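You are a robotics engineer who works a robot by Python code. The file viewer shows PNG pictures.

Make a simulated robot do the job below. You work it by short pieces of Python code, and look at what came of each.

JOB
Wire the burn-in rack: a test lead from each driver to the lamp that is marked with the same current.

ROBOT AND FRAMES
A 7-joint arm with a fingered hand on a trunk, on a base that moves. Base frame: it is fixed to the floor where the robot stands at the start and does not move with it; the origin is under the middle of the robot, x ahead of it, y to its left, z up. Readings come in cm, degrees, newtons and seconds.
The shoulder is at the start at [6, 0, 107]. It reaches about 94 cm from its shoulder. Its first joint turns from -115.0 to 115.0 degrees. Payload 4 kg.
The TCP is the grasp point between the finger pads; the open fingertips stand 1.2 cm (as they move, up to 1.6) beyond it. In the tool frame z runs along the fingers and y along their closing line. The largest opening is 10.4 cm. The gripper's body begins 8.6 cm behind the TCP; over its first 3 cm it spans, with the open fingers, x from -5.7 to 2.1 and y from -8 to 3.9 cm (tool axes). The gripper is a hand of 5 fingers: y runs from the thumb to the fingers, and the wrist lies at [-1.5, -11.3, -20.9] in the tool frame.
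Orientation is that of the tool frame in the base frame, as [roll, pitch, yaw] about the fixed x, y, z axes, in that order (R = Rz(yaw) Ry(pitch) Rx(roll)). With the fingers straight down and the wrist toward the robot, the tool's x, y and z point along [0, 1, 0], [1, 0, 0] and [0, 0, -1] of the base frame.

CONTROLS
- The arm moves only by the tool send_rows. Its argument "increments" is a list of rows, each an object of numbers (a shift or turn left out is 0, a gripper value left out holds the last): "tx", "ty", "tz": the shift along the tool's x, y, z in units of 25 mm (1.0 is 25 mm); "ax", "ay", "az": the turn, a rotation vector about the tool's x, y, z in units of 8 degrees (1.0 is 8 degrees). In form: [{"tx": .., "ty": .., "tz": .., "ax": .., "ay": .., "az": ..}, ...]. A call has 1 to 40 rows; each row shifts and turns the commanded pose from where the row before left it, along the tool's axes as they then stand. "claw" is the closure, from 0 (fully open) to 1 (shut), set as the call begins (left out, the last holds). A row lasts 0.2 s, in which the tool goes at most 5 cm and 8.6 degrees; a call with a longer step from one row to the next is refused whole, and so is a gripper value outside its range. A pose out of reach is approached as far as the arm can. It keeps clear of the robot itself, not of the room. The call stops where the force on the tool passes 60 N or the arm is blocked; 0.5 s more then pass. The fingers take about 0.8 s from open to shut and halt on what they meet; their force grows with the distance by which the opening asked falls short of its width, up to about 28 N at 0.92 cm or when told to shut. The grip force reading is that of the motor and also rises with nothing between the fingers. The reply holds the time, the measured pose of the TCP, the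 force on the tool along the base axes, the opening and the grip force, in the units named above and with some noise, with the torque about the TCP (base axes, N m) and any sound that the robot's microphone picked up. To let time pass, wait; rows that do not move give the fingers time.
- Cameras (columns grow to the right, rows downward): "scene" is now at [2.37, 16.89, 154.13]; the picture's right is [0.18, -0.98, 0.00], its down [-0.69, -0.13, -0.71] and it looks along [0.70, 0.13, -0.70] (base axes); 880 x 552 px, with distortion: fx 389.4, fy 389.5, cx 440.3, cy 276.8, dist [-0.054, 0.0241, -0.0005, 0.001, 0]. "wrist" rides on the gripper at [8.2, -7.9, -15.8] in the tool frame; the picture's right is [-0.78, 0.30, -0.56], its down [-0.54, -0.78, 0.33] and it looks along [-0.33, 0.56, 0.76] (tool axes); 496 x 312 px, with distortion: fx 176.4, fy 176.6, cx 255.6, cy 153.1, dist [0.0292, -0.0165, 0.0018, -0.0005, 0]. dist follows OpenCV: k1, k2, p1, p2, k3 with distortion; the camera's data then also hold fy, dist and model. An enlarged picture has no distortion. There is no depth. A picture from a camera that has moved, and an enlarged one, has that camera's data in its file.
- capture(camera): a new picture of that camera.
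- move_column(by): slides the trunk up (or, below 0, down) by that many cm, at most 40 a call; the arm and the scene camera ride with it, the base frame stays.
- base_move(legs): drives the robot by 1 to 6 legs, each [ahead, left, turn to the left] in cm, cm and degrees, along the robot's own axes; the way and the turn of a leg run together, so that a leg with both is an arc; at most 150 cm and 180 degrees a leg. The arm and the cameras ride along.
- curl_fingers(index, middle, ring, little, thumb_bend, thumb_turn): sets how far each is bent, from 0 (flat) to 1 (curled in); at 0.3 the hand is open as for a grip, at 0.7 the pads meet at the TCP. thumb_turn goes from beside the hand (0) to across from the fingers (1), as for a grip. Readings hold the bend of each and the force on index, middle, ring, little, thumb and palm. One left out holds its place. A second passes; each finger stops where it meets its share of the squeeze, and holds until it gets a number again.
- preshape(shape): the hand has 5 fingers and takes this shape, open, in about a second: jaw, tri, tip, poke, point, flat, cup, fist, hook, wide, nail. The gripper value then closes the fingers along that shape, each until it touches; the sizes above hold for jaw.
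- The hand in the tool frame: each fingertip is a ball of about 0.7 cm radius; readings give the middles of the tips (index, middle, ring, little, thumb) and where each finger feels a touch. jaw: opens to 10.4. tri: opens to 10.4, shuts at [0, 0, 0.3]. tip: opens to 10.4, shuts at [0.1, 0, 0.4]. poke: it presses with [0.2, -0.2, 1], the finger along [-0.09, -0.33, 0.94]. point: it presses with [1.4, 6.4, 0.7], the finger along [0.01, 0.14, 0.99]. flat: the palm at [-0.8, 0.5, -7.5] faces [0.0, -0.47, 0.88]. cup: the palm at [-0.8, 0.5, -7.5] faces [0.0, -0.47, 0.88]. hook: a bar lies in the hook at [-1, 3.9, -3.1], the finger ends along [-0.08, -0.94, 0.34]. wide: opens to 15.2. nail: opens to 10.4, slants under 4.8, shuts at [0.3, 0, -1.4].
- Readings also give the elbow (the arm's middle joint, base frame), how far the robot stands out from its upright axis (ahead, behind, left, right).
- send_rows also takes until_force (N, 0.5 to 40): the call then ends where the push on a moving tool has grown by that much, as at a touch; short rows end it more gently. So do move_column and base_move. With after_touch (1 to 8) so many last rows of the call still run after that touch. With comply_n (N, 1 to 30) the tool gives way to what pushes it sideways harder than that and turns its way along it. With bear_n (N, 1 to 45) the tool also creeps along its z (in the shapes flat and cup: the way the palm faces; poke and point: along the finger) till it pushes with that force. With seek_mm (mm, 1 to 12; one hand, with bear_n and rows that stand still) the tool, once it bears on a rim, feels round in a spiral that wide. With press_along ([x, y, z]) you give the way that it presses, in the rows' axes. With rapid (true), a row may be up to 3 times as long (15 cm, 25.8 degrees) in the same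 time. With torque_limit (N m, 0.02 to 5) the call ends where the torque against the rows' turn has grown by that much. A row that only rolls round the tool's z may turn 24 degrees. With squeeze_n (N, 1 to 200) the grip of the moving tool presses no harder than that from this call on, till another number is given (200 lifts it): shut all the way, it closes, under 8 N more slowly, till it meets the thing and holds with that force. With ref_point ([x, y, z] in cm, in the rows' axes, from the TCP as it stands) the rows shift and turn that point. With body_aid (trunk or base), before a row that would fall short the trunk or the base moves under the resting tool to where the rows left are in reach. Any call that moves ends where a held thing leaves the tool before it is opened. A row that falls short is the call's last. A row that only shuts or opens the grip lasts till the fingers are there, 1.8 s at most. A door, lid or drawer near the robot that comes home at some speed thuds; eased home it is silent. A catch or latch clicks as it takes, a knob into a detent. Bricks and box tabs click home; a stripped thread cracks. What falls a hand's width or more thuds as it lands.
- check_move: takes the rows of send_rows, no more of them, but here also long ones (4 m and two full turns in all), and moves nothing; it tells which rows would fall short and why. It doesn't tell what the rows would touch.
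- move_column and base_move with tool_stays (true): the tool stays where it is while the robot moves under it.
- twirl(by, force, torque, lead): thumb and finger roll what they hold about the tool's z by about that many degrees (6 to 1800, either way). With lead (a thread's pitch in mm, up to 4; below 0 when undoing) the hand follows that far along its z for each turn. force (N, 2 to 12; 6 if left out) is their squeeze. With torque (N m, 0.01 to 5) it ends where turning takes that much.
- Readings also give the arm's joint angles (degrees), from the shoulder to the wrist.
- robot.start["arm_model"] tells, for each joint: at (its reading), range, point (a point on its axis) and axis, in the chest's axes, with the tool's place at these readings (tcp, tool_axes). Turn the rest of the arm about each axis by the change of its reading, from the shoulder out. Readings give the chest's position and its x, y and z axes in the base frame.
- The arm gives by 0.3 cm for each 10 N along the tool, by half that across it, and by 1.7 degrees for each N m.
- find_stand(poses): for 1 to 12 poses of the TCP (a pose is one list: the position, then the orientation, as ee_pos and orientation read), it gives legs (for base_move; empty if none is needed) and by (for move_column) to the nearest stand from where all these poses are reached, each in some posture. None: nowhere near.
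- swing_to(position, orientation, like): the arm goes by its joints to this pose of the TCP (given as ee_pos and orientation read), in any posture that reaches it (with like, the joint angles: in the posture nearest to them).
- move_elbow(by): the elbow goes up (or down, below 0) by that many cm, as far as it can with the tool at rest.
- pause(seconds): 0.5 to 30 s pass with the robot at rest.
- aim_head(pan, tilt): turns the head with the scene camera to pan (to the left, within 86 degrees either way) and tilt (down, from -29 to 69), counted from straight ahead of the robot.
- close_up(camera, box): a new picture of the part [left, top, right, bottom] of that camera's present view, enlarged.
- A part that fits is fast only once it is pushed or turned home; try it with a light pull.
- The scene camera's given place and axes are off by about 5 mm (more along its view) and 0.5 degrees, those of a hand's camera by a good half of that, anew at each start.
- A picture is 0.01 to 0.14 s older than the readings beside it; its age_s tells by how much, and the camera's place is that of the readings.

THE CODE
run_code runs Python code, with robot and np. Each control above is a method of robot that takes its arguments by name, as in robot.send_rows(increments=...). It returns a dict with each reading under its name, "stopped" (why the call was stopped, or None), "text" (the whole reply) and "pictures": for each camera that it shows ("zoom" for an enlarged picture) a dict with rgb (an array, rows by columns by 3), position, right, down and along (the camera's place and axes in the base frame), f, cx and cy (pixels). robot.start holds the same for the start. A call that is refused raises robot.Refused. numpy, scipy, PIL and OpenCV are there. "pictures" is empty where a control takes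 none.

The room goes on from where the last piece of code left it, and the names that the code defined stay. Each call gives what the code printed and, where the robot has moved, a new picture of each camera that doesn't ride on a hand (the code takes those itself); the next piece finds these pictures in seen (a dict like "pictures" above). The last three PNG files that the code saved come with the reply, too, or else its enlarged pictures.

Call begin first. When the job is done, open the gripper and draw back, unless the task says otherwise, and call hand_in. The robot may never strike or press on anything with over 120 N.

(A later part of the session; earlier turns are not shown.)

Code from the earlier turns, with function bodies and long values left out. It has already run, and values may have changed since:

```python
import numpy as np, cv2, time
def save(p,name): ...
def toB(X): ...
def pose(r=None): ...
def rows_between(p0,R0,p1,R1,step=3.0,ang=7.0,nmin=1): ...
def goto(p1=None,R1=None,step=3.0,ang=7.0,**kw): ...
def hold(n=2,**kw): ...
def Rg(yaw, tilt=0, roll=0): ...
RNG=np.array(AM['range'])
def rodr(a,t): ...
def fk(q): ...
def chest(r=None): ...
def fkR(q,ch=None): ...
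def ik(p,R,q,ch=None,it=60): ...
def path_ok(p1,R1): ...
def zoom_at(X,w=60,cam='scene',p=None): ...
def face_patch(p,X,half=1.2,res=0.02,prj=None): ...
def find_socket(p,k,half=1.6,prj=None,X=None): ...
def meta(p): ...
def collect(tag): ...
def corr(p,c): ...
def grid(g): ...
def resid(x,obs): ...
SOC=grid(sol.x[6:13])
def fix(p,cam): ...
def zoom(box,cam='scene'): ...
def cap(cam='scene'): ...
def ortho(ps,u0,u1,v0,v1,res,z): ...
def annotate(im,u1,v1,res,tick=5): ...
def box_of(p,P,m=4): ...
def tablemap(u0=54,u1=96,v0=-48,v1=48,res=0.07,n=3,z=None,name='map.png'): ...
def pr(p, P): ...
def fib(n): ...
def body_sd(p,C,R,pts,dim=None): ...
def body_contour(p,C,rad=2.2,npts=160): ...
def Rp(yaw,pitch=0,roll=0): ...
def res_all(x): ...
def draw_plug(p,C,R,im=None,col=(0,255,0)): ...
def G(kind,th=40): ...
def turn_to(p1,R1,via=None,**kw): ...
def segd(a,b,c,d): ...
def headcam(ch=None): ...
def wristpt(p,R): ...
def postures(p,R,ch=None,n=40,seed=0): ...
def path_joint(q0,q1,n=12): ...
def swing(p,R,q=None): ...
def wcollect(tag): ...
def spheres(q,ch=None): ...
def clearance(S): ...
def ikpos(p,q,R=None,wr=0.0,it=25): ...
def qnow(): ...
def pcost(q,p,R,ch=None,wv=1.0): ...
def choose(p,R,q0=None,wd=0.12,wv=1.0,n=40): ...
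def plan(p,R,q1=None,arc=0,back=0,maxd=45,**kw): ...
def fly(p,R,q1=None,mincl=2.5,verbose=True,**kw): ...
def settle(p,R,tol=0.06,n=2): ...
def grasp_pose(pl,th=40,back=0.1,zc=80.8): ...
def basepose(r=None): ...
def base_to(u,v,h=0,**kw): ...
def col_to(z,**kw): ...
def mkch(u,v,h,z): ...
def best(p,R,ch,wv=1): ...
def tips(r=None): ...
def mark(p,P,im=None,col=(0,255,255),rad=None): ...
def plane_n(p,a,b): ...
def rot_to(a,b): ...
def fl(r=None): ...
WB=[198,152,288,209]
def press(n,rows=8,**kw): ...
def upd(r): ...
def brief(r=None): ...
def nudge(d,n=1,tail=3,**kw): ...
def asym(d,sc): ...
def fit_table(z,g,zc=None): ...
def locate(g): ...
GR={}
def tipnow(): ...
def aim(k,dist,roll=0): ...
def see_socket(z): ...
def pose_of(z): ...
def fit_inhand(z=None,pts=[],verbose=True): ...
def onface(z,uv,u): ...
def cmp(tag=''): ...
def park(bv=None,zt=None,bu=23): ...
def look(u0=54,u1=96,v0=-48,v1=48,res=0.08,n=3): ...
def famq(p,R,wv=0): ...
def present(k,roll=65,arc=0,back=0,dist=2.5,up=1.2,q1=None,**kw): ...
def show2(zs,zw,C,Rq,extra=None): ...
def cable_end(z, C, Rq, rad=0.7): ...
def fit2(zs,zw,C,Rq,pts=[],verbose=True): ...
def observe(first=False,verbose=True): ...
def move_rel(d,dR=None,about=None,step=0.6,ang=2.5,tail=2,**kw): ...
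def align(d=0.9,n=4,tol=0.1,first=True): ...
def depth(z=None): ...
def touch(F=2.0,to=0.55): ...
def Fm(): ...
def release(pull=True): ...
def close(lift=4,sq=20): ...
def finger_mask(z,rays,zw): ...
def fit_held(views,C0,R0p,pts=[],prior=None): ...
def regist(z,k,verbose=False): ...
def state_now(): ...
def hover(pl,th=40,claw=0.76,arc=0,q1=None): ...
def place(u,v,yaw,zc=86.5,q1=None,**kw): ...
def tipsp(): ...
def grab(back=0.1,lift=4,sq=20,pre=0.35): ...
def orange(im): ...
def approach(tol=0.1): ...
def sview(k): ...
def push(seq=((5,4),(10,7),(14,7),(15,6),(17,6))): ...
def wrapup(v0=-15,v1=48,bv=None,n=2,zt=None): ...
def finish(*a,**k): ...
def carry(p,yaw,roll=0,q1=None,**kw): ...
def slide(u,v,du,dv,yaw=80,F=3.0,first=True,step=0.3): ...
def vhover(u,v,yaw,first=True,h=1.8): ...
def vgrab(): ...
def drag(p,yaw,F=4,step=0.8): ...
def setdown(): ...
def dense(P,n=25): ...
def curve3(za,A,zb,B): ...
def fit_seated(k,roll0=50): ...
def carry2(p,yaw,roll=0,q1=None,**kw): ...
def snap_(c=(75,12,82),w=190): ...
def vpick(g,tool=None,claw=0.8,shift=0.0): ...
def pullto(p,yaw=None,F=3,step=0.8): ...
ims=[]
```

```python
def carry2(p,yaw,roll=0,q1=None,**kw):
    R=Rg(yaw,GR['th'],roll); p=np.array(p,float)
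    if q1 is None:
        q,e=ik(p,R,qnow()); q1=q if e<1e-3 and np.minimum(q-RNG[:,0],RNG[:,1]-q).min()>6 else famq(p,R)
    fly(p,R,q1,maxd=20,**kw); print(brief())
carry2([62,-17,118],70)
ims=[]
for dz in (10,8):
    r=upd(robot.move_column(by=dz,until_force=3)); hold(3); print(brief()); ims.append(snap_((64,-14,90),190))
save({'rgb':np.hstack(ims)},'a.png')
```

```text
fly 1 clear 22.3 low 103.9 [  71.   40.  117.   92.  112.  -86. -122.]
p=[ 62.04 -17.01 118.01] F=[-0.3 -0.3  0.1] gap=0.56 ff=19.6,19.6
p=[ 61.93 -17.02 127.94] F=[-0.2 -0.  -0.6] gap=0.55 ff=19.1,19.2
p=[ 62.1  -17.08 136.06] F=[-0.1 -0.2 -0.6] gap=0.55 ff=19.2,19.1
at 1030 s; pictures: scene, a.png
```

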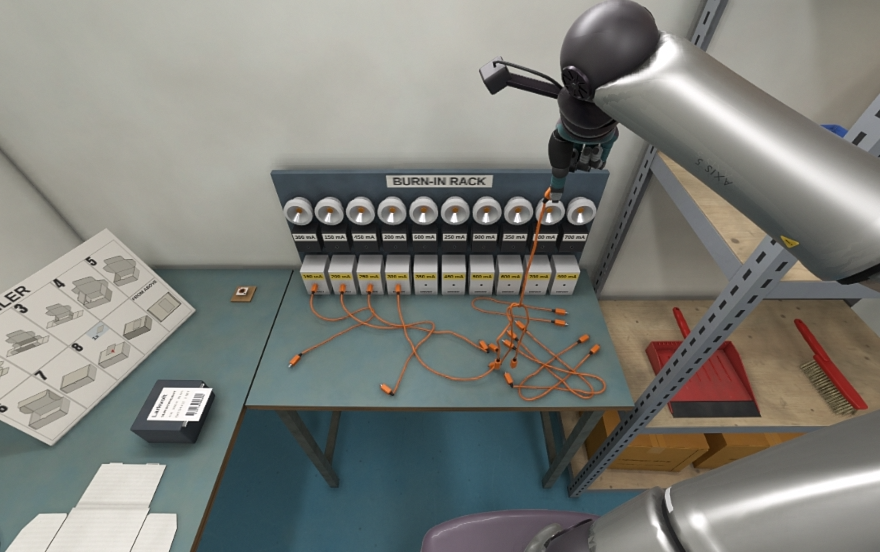

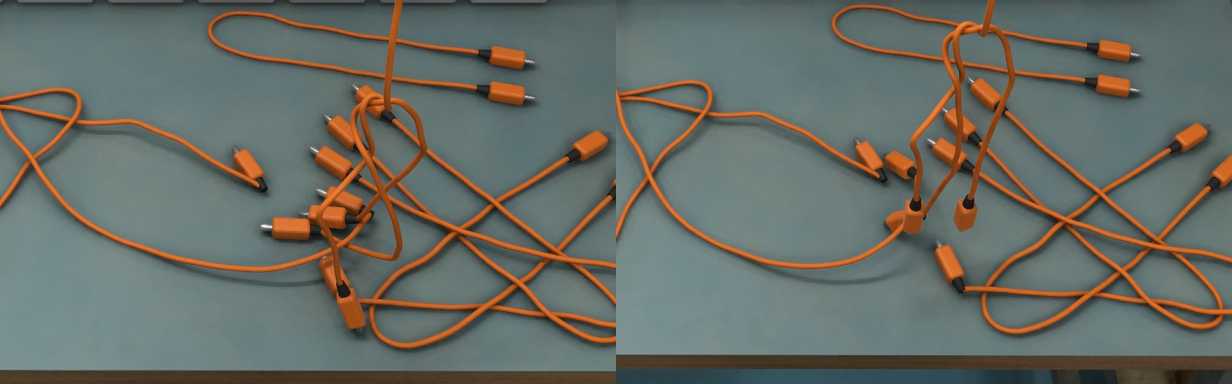

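```python
r=upd(robot.move_column(by=6,until_force=3)); hold(4); print(brief())
save(snap_((62,-14,98),130),'a.png') if False else save(zoom_at(np.array([62,-15,98.]),190),'a.png')
```

```text
p=[ 62.03 -16.95 141.87] F=[-0.1 -0.1 -0.4] gap=0.52 ff=18.7,18.5
at 1036 s; pictures: scene, a.png
```

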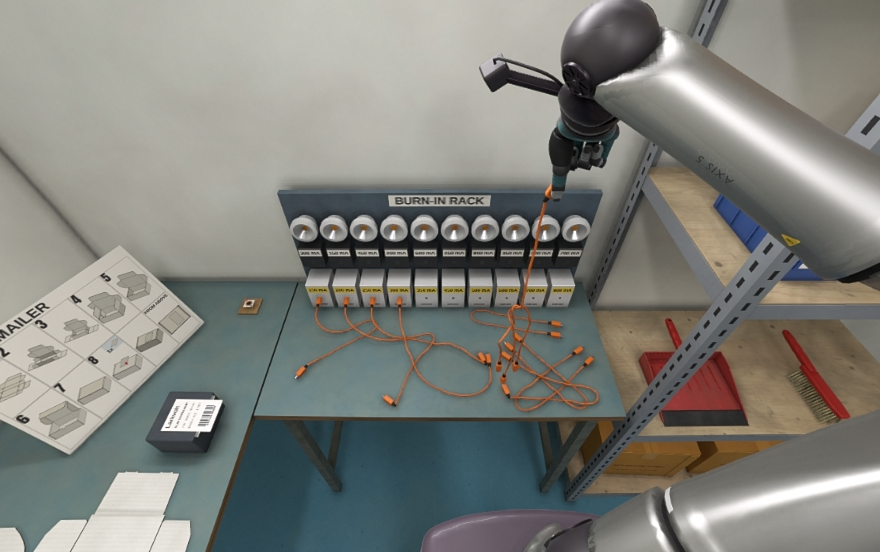

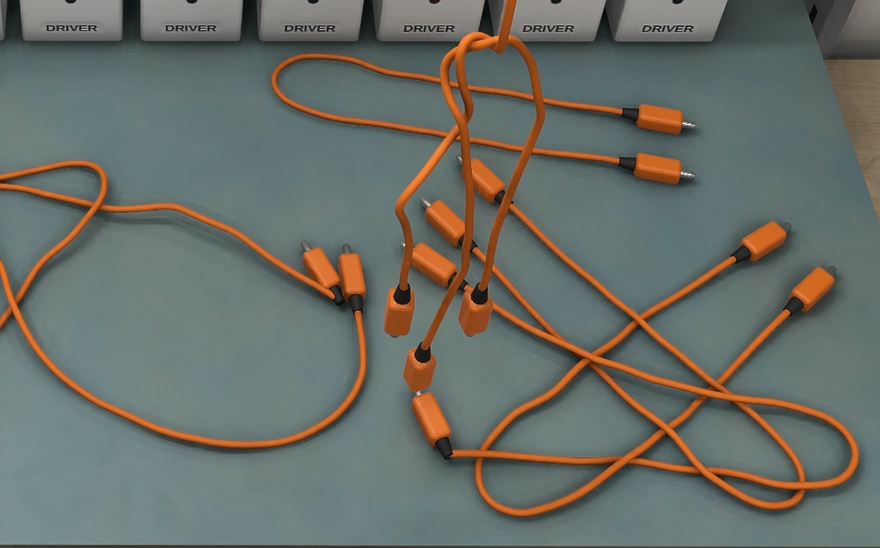

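```python
b=basepose(); r=upd(robot.base_move(legs=[[float(23-b[0]),float(-4-b[1]),0]],until_force=4)); print(basepose(),brief())
pullto([81,3,141],step=0.6); upd(robot.pause(seconds=3)); upd(robot.aim_head(pan=-5,tilt=52))
zs=zoom_at(np.array([81,3,95.]),170); save(zs,'a.png')
```

```text
[23.03 -3.57  0.25] p=[ 72.89  -5.1  141.89] F=[ 0.2  0.6 -0.1] gap=0.53 ff=20.2,20.3
p=[ 80.89   3.08 141.1 ] F=[ 0.1 -0.3 -0.7] gap=0.52 ff=20.5,20.6 [  42.   39.   96.   77.  107.  -87. -118.]
at 1050 s; pictures: scene, a.png
```

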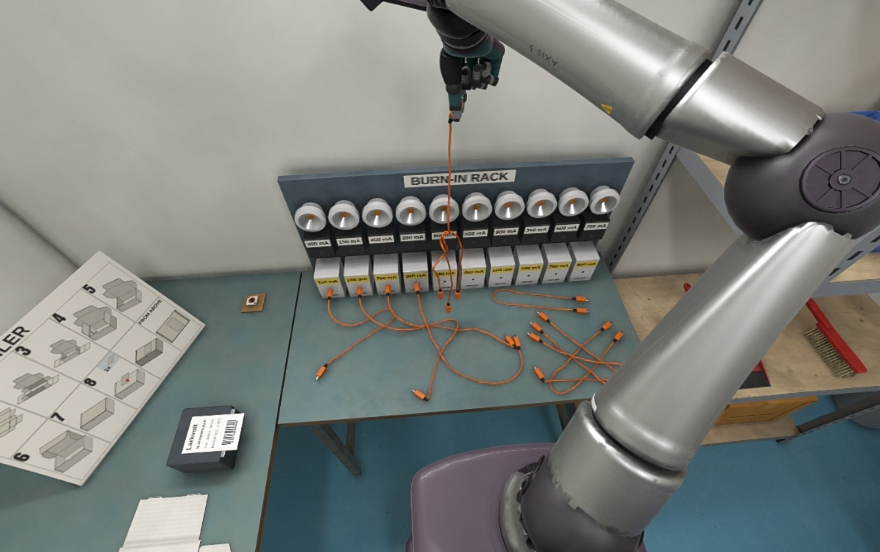

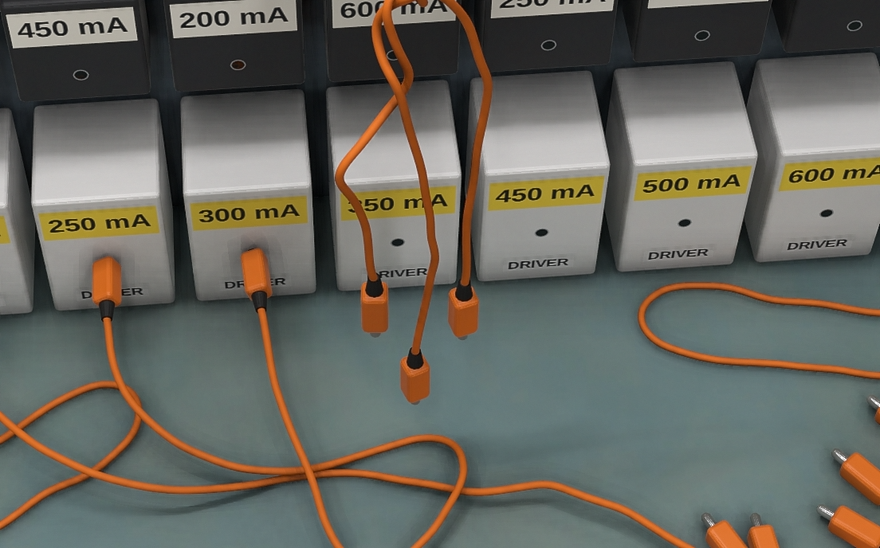

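```python
for uv in [(375,335),(415,402),(464,336)]: print(onface(zs,uv,81.0))
ims=[]
upd(robot.move_column(by=-6)); hold(2); print(brief()); ims.append(snap_((82,-2,84),170))
pullto([82,0,131],step=0.5); ims.append(snap_((82,-2,84),170))
save({'rgb':np.hstack(ims)},'a.png')
```

```text
[81.    6.13 90.32]
[81.    4.05 83.88]
[81.    1.67 89.68]
p=[ 80.86   3.03 135.03] F=[ 0.5 -0.2 -0.4] gap=0.54 ff=20.2,20.1
p=[ 82.04   0.13 131.02] F=[ 0.2 -0.1 -0.5] gap=0.54 ff=20.2,20.2 [  46.   42.   95.   83.  105.  -81. -118.]
at 1056 s; pictures: scene, a.png
```

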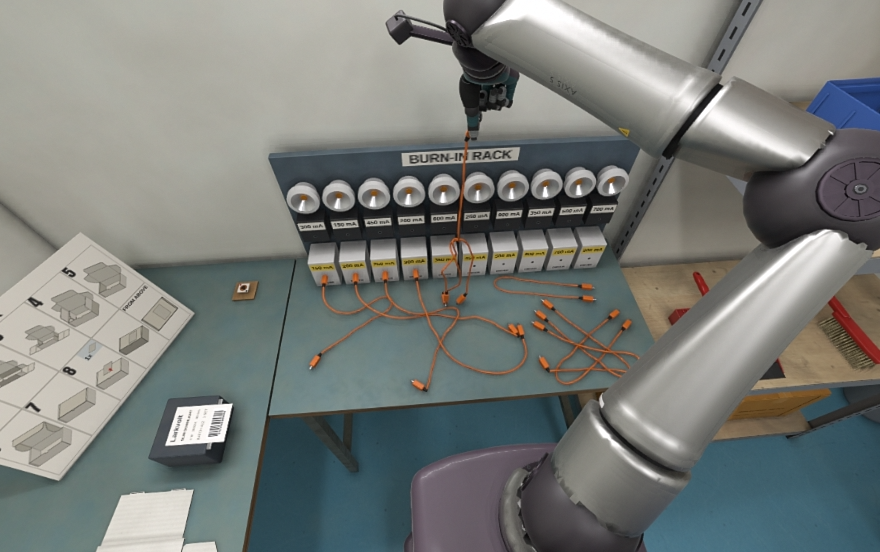

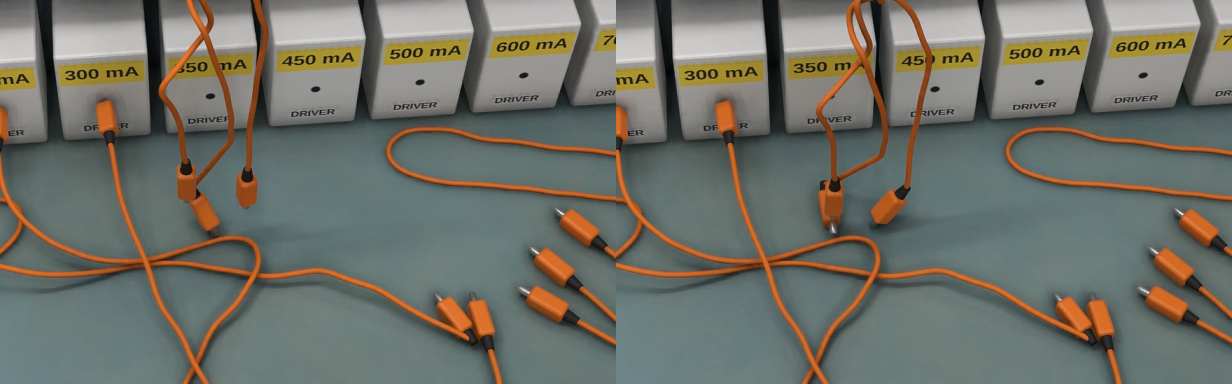

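```python
ims=[]
pullto([83,-6,131],step=0.5); ims.append(snap_((82,-4,84),170))
upd(robot.move_column(by=-5)); pullto([83,-13,122],step=0.6); ims.append(snap_((82,-4,84),170))
save({'rgb':np.hstack(ims)},'a.png')
```

```text
p=[ 82.98  -6.04 131.1 ] F=[-0.   0.1 -0.1] gap=0.54 ff=20.2,20.2 [  54.   45.   97.   82.  104.  -79. -124.]
p=[ 83.08 -12.85 121.99] F=[-0.1  0.1 -0.2] gap=0.54 ff=20.0,20.1 [  62.   50.   97.   86.  102.  -74. -128.]
at 1067 s; pictures: scene, a.png
```

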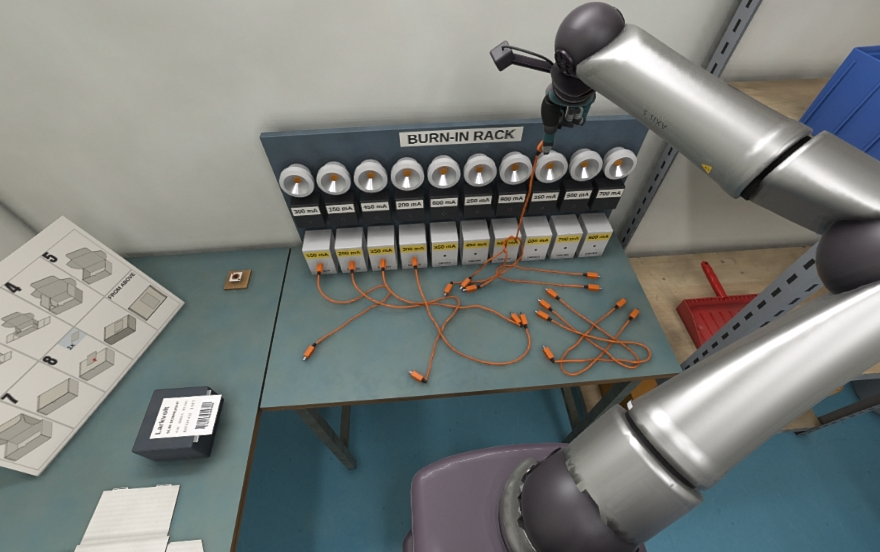

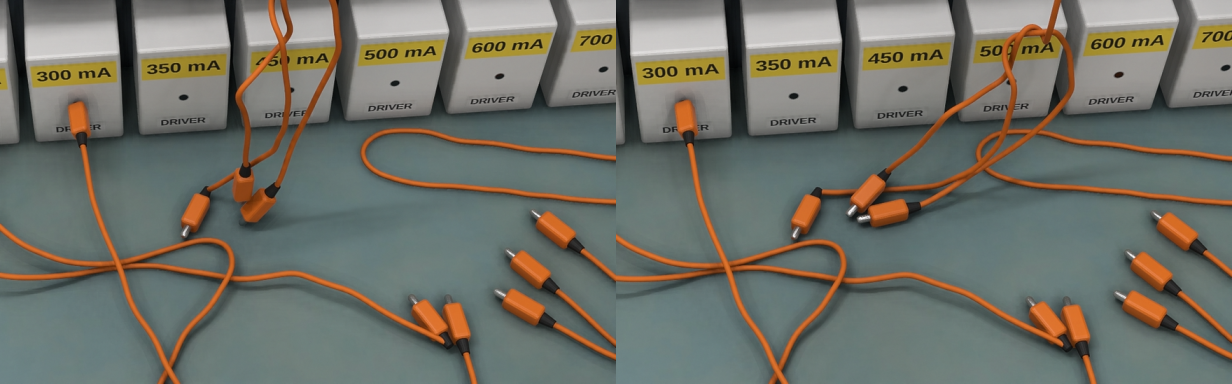

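```python
upd(robot.move_column(by=-10)); pullto([85,-20,107],step=0.7); upd(robot.move_column(by=-6)); pullto([85,-24,99],step=0.7)
ims=[snap_((82,-12,84),200)]
carry2([80,-17,90],55); ims.append(snap_((82,-12,84),200))
save({'rgb':np.hstack(ims)},'a.png'); save(cap('wrist'),'w.png')
```

```text
p=[ 84.83 -20.01 107.02] F=[ 0.   0.2 -0.1] gap=0.54 ff=20.1,20.0 [  66.   56.   92.   85.   98.  -68. -134.]
p=[ 84.97 -23.91  98.8 ] F=[0.2 0.2 0.2] gap=0.54 ff=20.0,20.0 [  68.   59.   91.   84.   97.  -65. -138.]
fly 2 clear 5.4 low 88.7 [ 65.  55.  82. 104.  85. -65. -99.]
p=[ 79.94 -16.99  90.01] F=[-0.7 -0.8  0.1] gap=0.54 ff=20.1,20.0
at 1080 s; pictures: scene, a.png, w.png
```

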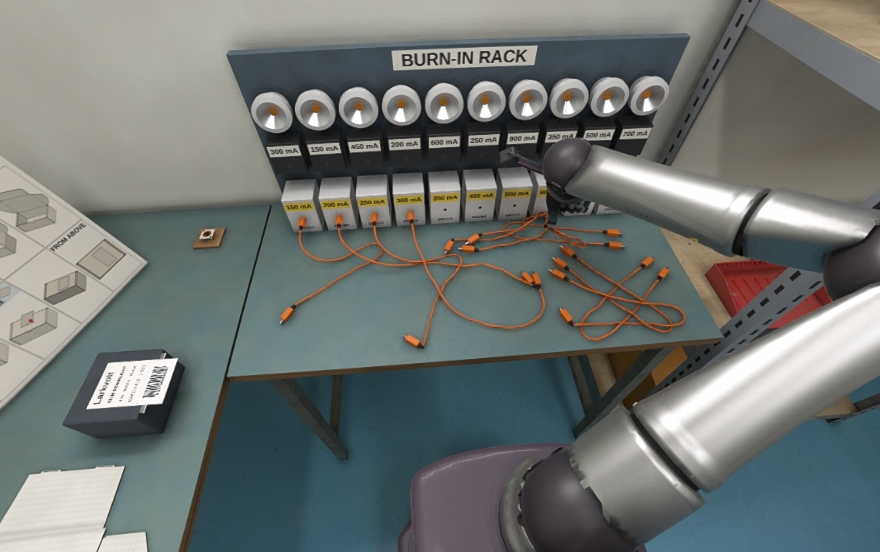

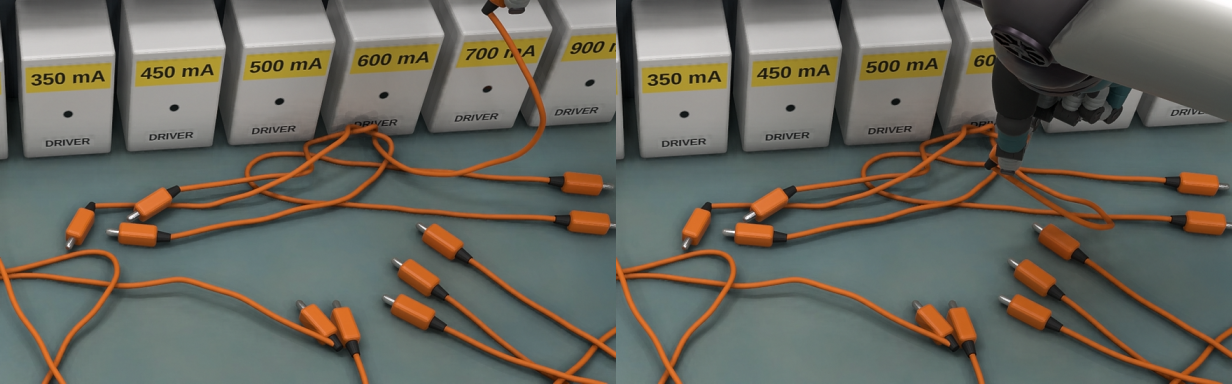

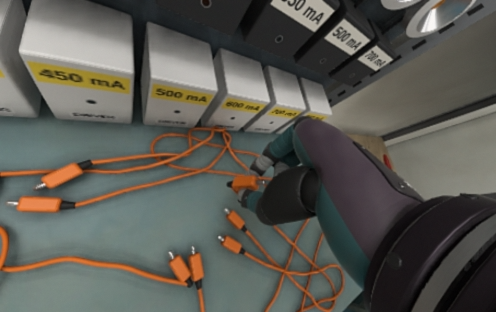

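```python
carry2([78.3,-11.5,85],0); setdown(); park(0,100); look(54,94,-46,46,0.07,3)
```

```text
fly 3 clear 3.7 low 83.7 [ 38.  57.  67.  93.  98. -95. -44.]
p=[ 78.24 -11.37  85.04] F=[-0.8  0.3  0.3] gap=0.54 ff=20.0,20.0
down p=[ 78.16 -11.49  82.43] F=[0.1 0.1 1.1] gap=0.54 ff=20.0,20.4
base [23.19 -0.09 -0.05]
at 1098 s; pictures: scene, map.png
```

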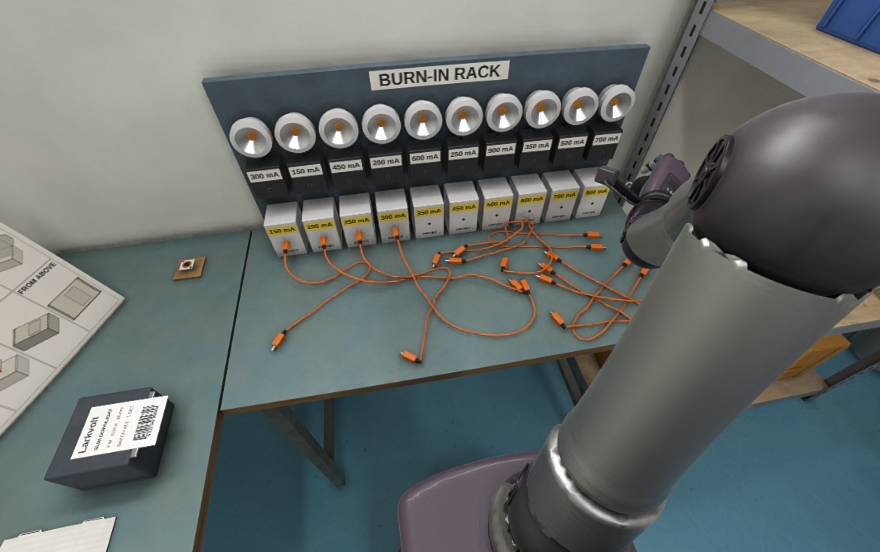

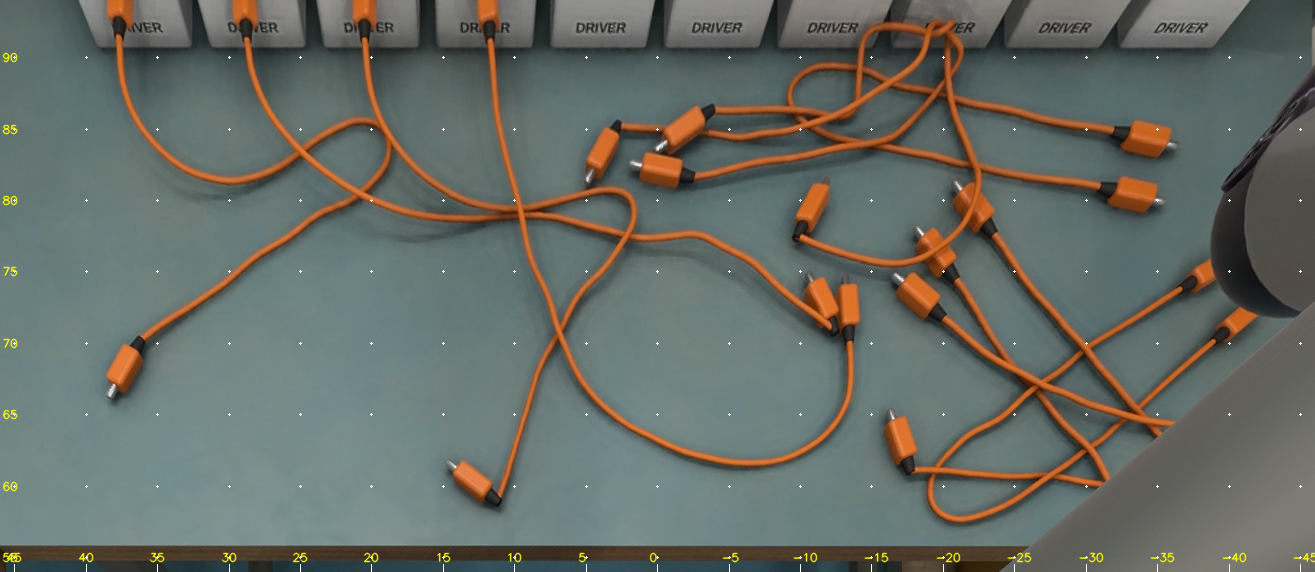

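```python
save(zoom_at(np.array([86,-11,82.]),125),'a.png')
park(-8); upd(robot.aim_head(pan=-25,tilt=52)); save(zoom_at(np.array([86,-14,82.]),90),'b.png'); save(zoom_at(np.array([66,-29,80.5]),170),'c.png')
```

```text
base [22.77 -8.29  0.05]
at 1102 s; pictures: scene, a.png, b.png, c.png
```

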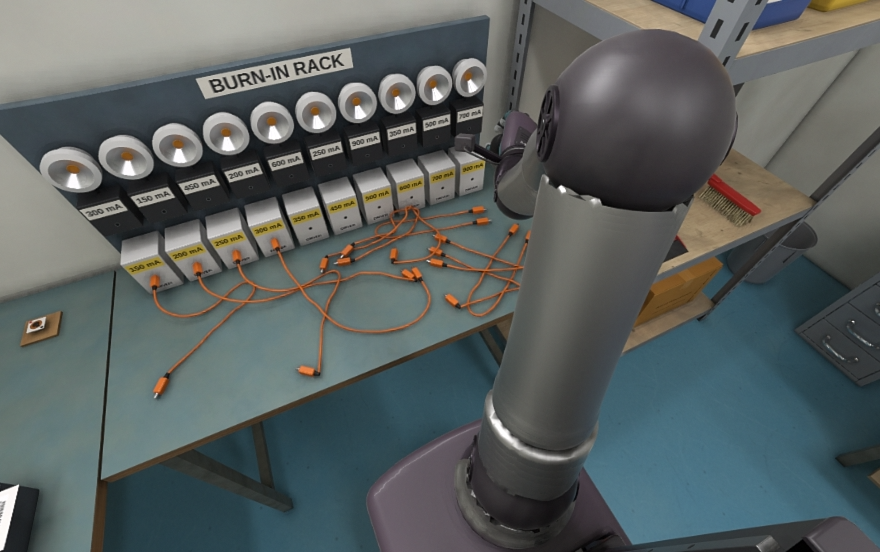

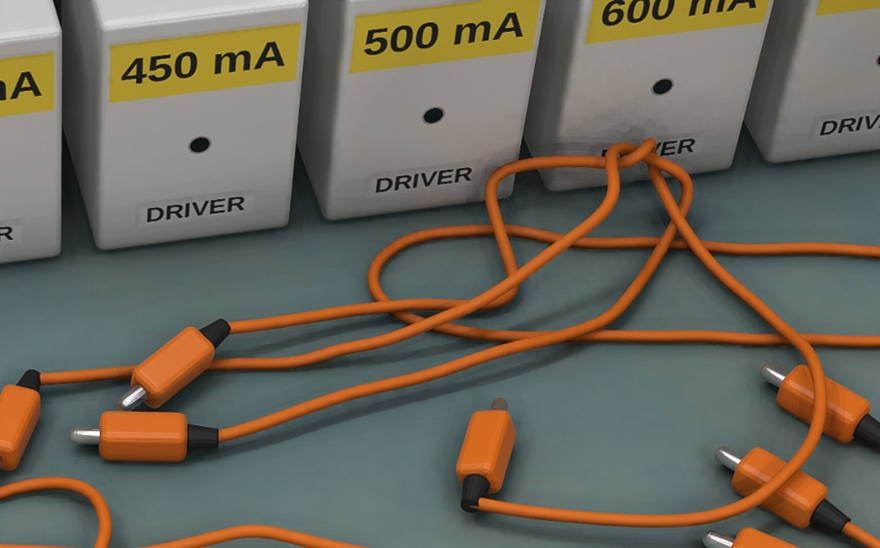

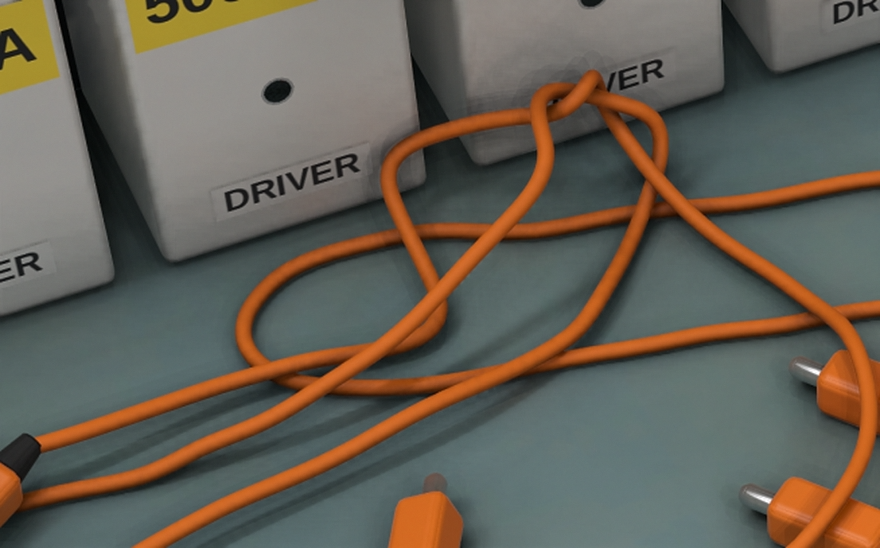

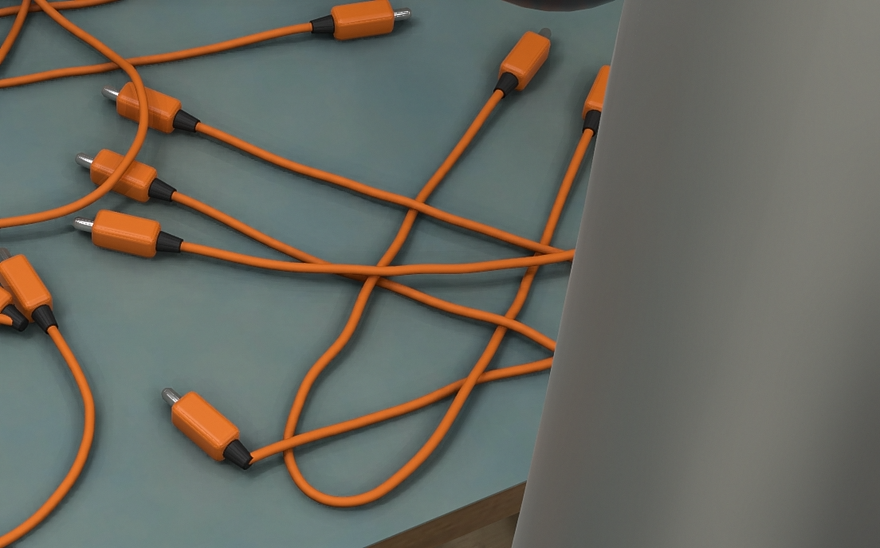

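```python
def carry(p,yaw,roll=0,q1=None,**kw):
    carry2(p,yaw,roll,q1,**kw); z,C,Rq=fit_inhand(zoom(WB,'wrist')); return draw_plug(z,C,Rq)
upd(robot.aim_head(pan=-12,tilt=50))
x=locate((79.5,-11,-20)); hover(x,th=35); grab()
carry([78,-11,98],-10); im=carry([73,-10,106],-5)
save(zoom_at(np.array([82,-10,84.]),190),'a.png')
```

```text
locate [ 79.49 -10.84 -32.46] 0.49
fly 3 clear 8.9 low 88.9 [ -1.  37.  23.  94. 119. -82.   3.]
wrist fit [ 79.48 -10.59 -28.62] 0.67 d [-0.01  0.25  3.84] [ -2.  45.  22.  95. 115. -78.  10.]
touch p=[ 79.23 -10.55  81.32] F=[-0.4 -0.1  0.3] gap=2.45 ff=0.0,0.1
pre p=[ 79.2  -10.69  81.28] F=[0.2 0.3 1.7] gap=2.55 ff=0.1,2.0 [ 0.27 -1.98 -0.34  0.25  2.08 -0.22]
closed p=[ 79.15 -10.54  81.17] F=[0.1 0.1 2.4] gap=0.82 ff=18.1,20.3
in hand [ 0.26  0.06 -0.58] rpy [-4.  0.  5.] cost 9 mid [ 0.31  0.14 -0.17] lag [ 0.15 -0.01 -0.11]
[ 0.41 -0.94 -0.19  0.2   1.22 -0.15]
in hand [ 0.23  0.04 -0.61] rpy [-23.   0.   4.] cost 8 mid [ 0.27  0.18 -0.21] lag [ 0.03  0.04 -0.07]
lifted p=[ 79.24 -10.62  85.31] F=[-0.1 -0.3  0. ] gap=0.96 ff=8.7,8.8 [ 0.28 -0.95 -0.23  0.25  1.31 -0.19]
fly 2 clear 5.0 low 85.0 [  8.  19.  28. 105. 115. -68. -17.]
p=[ 77.98 -10.92  97.97] F=[-0.1  0.  -0.7] gap=0.96 ff=8.7,8.7
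in hand [ 0.2  -0.1  -0.59] rpy [27.  0.  3.] cost 171 mid [ 0.27  0.18 -0.21] lag [0.07 0.04 0.  ]
fly 1 clear 15.5 low 98.0 [ 12.   2.  32. 109. 126. -68. -32.]
p=[ 72.89 -10.01 106.14] F=[ 0.  -0.2 -0.1] gap=0.96 ff=8.7,8.7
in hand [ 0.29  0.03 -0.59] rpy [22.  0. -6.] cost 42 mid [ 0.27  0.18 -0.21] lag [ 0.15  0.01 -0.14]
at 1126 s; pictures: scene, g.png, a.png
```

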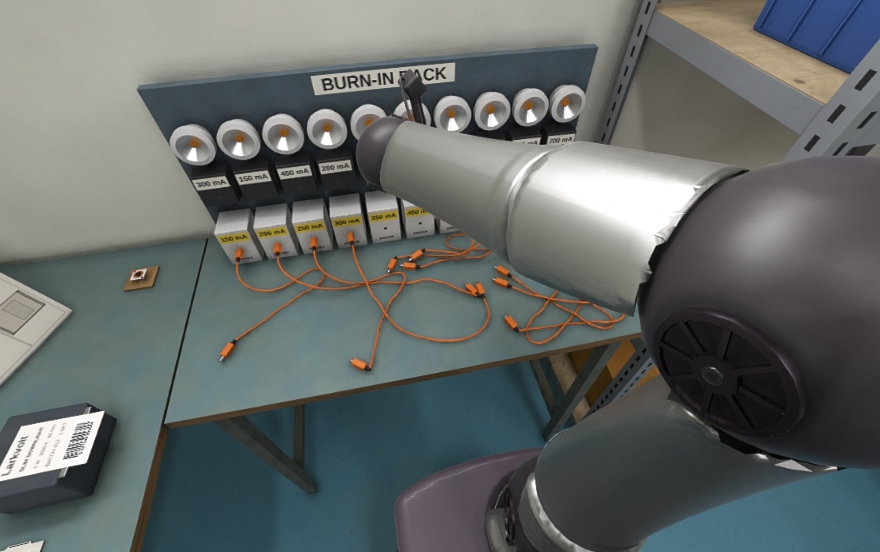

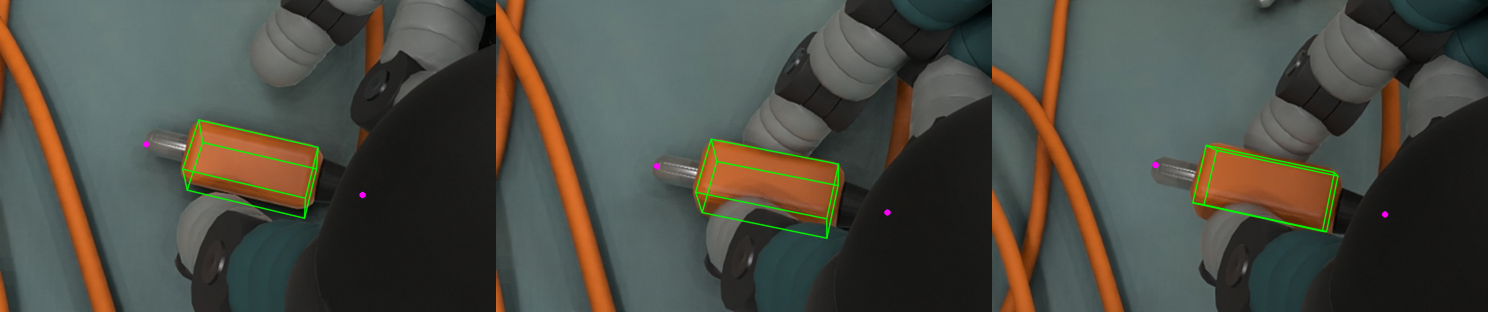

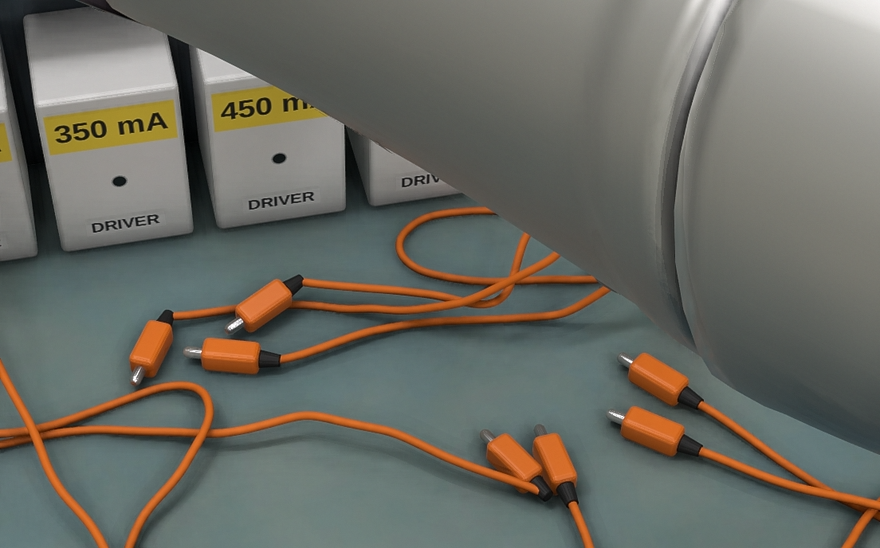

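```python
import inspect
print(brief() if callable(brief) else None)
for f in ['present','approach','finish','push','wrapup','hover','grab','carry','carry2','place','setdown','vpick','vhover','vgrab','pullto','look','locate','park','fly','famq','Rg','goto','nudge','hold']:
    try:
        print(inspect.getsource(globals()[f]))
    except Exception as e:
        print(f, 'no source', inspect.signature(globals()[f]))
```

```text
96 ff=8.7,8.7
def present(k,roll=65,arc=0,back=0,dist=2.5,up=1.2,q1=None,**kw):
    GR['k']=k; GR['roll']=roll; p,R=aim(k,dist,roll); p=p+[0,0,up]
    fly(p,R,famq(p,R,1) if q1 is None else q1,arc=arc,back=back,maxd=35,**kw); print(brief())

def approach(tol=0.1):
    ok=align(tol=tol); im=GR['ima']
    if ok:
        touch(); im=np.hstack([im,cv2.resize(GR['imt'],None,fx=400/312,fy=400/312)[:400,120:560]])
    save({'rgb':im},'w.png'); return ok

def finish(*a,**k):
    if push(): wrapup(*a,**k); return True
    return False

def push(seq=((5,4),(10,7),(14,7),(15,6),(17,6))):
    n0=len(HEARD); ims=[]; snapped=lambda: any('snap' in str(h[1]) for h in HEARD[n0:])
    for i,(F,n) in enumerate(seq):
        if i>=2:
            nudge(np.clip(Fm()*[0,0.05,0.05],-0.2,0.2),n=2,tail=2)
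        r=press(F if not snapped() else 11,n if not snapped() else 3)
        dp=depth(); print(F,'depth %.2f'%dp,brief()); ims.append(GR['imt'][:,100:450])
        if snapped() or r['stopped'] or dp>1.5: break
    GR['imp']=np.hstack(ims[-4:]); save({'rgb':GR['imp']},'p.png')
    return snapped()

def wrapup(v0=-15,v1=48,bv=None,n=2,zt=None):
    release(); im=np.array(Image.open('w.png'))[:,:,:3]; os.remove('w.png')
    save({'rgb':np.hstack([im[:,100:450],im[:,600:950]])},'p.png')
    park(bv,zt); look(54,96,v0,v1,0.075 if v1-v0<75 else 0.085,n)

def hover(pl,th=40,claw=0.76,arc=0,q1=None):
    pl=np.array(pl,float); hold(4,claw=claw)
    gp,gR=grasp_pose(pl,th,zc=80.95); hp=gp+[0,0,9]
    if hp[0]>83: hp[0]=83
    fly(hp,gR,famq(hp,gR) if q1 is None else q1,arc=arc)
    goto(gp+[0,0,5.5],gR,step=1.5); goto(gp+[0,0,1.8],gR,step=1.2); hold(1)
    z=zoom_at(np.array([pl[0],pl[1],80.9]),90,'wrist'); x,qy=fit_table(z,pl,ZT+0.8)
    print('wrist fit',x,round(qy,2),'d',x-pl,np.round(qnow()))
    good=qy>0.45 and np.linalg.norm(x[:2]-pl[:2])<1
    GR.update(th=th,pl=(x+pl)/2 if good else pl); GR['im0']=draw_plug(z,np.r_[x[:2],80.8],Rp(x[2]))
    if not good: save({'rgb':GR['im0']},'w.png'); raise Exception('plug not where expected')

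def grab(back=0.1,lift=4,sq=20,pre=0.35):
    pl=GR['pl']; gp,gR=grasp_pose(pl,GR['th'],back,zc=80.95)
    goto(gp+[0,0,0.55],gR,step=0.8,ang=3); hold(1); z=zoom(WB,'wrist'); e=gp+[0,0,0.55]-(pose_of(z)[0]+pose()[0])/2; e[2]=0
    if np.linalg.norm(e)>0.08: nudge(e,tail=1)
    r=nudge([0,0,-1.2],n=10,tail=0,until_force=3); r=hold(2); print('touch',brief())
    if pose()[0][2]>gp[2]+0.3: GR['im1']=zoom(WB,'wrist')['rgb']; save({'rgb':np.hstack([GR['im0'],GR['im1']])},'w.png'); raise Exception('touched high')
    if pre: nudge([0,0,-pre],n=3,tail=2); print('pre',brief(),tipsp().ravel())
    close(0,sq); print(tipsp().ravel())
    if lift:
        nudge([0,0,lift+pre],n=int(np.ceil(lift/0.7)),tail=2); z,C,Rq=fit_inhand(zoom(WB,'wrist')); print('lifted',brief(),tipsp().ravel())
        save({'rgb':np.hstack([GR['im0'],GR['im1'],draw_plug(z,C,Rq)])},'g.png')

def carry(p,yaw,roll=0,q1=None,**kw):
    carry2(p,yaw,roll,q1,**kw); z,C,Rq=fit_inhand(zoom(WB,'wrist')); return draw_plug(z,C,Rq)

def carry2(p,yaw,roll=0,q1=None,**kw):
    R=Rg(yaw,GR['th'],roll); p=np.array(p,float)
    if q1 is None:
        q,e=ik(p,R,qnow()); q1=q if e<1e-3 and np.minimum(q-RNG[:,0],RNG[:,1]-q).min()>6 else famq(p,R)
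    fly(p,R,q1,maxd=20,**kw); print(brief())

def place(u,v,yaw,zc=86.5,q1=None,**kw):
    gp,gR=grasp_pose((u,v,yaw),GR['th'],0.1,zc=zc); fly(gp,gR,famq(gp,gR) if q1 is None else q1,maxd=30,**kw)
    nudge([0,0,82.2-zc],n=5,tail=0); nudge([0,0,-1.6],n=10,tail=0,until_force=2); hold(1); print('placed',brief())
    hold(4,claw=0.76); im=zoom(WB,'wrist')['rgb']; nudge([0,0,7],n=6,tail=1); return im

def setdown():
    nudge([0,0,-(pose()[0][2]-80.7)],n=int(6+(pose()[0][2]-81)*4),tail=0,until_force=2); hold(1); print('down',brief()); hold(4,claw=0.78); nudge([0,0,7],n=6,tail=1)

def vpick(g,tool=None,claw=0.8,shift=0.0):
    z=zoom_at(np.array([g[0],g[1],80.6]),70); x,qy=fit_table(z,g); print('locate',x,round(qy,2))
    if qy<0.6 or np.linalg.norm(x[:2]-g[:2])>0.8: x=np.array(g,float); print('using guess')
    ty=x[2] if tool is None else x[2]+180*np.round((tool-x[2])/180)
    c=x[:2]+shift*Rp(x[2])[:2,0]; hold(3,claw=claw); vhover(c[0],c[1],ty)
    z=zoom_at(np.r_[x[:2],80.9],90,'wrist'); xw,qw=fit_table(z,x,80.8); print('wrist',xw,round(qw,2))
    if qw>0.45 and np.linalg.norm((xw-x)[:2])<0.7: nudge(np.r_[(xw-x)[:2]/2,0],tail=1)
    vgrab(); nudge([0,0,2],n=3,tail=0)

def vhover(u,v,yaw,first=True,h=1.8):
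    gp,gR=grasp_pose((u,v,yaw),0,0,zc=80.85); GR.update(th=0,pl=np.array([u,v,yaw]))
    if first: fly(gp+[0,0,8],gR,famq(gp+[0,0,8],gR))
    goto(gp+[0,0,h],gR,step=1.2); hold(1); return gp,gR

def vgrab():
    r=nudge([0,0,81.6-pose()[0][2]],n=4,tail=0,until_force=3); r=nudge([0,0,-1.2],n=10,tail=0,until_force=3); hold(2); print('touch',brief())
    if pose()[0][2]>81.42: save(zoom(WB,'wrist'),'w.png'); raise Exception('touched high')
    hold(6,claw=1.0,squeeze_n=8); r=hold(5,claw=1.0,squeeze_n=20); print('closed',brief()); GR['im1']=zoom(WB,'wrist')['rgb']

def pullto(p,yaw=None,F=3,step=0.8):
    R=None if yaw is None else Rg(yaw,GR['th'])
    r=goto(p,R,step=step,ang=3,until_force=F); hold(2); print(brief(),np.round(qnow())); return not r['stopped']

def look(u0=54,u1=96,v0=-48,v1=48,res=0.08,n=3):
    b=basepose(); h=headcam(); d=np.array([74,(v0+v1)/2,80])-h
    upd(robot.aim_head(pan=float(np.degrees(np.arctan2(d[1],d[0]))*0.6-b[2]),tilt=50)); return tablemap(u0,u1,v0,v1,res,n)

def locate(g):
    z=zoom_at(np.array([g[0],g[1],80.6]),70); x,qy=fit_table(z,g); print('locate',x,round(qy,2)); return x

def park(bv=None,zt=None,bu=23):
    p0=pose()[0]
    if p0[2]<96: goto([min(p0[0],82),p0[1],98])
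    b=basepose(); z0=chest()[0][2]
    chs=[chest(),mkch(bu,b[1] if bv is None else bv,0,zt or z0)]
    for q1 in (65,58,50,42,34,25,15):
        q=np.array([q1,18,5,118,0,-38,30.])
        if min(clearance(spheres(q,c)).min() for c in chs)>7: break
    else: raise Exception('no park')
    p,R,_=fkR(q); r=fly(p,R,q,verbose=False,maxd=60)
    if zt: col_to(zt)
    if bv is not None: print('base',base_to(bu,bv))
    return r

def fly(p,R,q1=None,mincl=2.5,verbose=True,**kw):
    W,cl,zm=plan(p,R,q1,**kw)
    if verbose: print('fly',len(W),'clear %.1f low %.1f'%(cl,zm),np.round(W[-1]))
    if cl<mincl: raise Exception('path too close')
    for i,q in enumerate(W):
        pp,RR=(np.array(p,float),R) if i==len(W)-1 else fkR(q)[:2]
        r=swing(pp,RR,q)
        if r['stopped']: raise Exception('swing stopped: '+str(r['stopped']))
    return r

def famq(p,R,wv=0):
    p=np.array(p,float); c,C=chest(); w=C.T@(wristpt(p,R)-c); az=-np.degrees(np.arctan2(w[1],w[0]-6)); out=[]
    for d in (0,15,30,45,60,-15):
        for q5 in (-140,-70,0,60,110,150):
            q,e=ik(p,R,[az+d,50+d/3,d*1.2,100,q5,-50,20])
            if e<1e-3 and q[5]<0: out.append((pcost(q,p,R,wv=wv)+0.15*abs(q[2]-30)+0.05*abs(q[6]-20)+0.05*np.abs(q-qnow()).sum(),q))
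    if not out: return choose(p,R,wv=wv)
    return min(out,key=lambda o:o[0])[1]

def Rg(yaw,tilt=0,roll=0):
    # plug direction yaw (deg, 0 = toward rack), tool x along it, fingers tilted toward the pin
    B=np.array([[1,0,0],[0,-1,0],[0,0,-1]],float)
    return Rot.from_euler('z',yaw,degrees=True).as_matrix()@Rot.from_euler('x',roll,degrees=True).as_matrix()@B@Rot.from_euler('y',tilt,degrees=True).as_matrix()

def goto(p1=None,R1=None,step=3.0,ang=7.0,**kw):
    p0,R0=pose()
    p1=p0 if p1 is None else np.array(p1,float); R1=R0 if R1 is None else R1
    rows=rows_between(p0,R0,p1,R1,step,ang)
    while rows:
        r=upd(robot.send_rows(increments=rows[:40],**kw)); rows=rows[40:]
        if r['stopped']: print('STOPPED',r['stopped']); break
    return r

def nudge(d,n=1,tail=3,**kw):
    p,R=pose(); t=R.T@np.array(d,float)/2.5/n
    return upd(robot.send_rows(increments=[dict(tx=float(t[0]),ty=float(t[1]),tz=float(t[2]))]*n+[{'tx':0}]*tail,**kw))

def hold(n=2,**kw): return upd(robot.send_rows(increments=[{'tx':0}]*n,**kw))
at 1126 s; pictures: none, as the robot has not moved
```

```python
print(pose(), qnow(), basepose(), headcam())
im=robot.capture(camera='scene')['pictures']['scene']; save(im,'s.png')
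z=zoom_at(np.array([80,-10,90.]),330); save(z,'z.png')
```

```text
(array([ 72.89, -10.01, 106.14]), array([[ 0.81, -0.09,  0.57],
       [-0.07, -1.  , -0.05],
       [ 0.58,  0.  , -0.82]])) [ 10.8   1.5  30.3 108.9 126.2 -67.6 -32.5] [22.76 -8.33  0.05] [ 25.9    7.14 146.83]
at 1126 s; pictures: s.png, z.png
```

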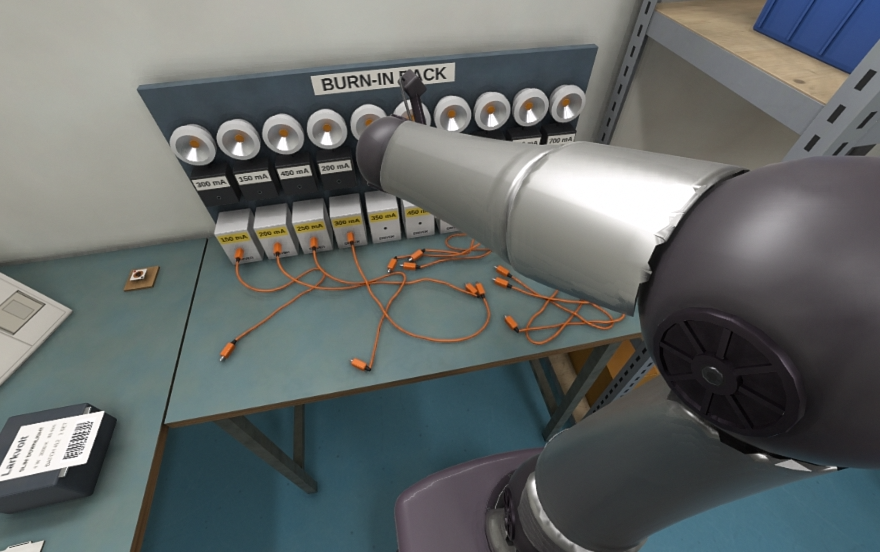

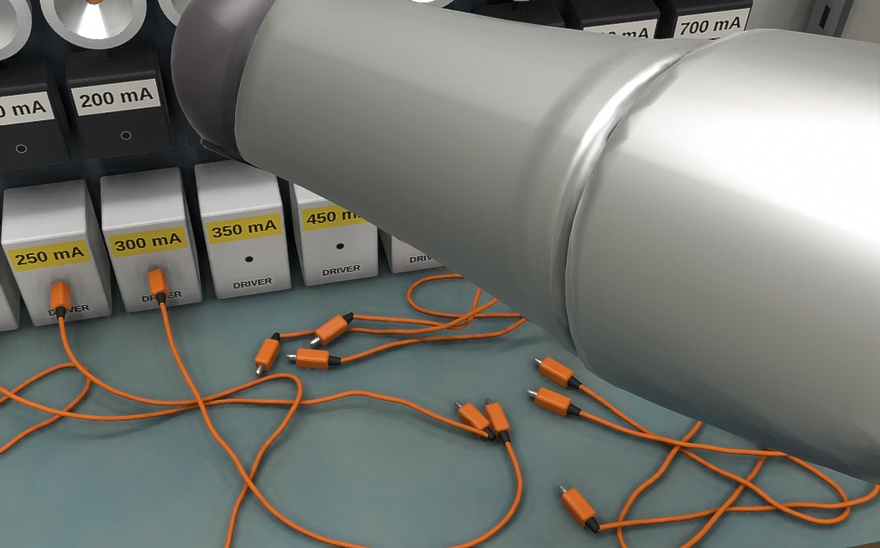

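```python
z,C,Rq=fit_inhand(zoom(WB,'wrist'))
w=robot.capture(camera='wrist')['pictures']['wrist']
save({'rgb':np.hstack([draw_plug(z,C,Rq),cv2.resize(w['rgb'],(496,312))])},'w.png')
p,R=aim(7,2.5,47); print(p, np.round(famq(p+[0,0,1.2],R,1)))
```

```text
in hand [ 0.29  0.03 -0.59] rpy [22.  0. -6.] cost 42 mid [ 0.27  0.18 -0.21] lag [ 0.16  0.02 -0.13]
[ 86.03 -20.41  84.94] [ 65.  57.  66.  97. 117. -35. -48.]
at 1126 s; pictures: w.png
```

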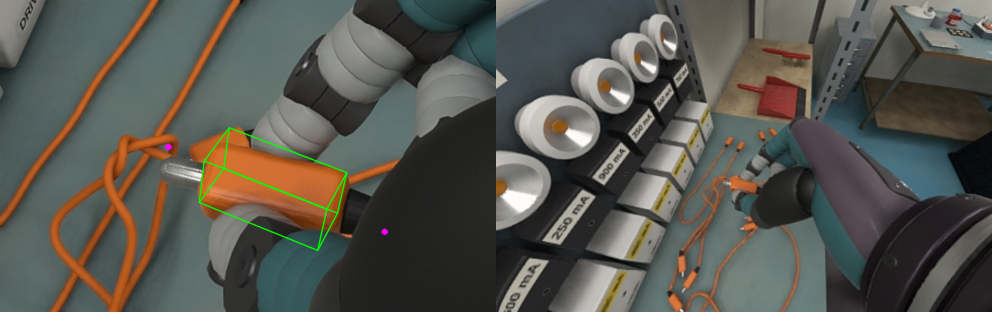

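```python
im=carry((78,-16,94),0,25)
save({'rgb':im},'w.png')
if GR['cost']<25:
    present(7,47,mincl=2,dist=3.5)
    z=zoom_at(SOC[7]+[-3,0,0],130); save(z,'z.png')
```

```text
fly 2 clear 12.5 low 92.8 [ 25.  13.  21. 113. 144. -30. -50.]
p=[ 77.97 -15.99  93.97] F=[0.5 0.4 0. ] gap=0.91 ff=11.9,11.9
in hand [ 0.17  0.21 -0.62] rpy [-5.  0.  8.] cost 8 mid [ 0.26  0.21 -0.22] lag [ 0.1   0.09 -0.01]
fly 2 clear 4.8 low 84.8 [ 58.  49.  59.  94. 128. -42. -43.]
p=[ 85.11 -20.57  86.12] F=[ 0.5 -0.2  0.3] gap=0.95 ff=8.4,8.3
at 1132 s; pictures: scene, w.png, z.png
```

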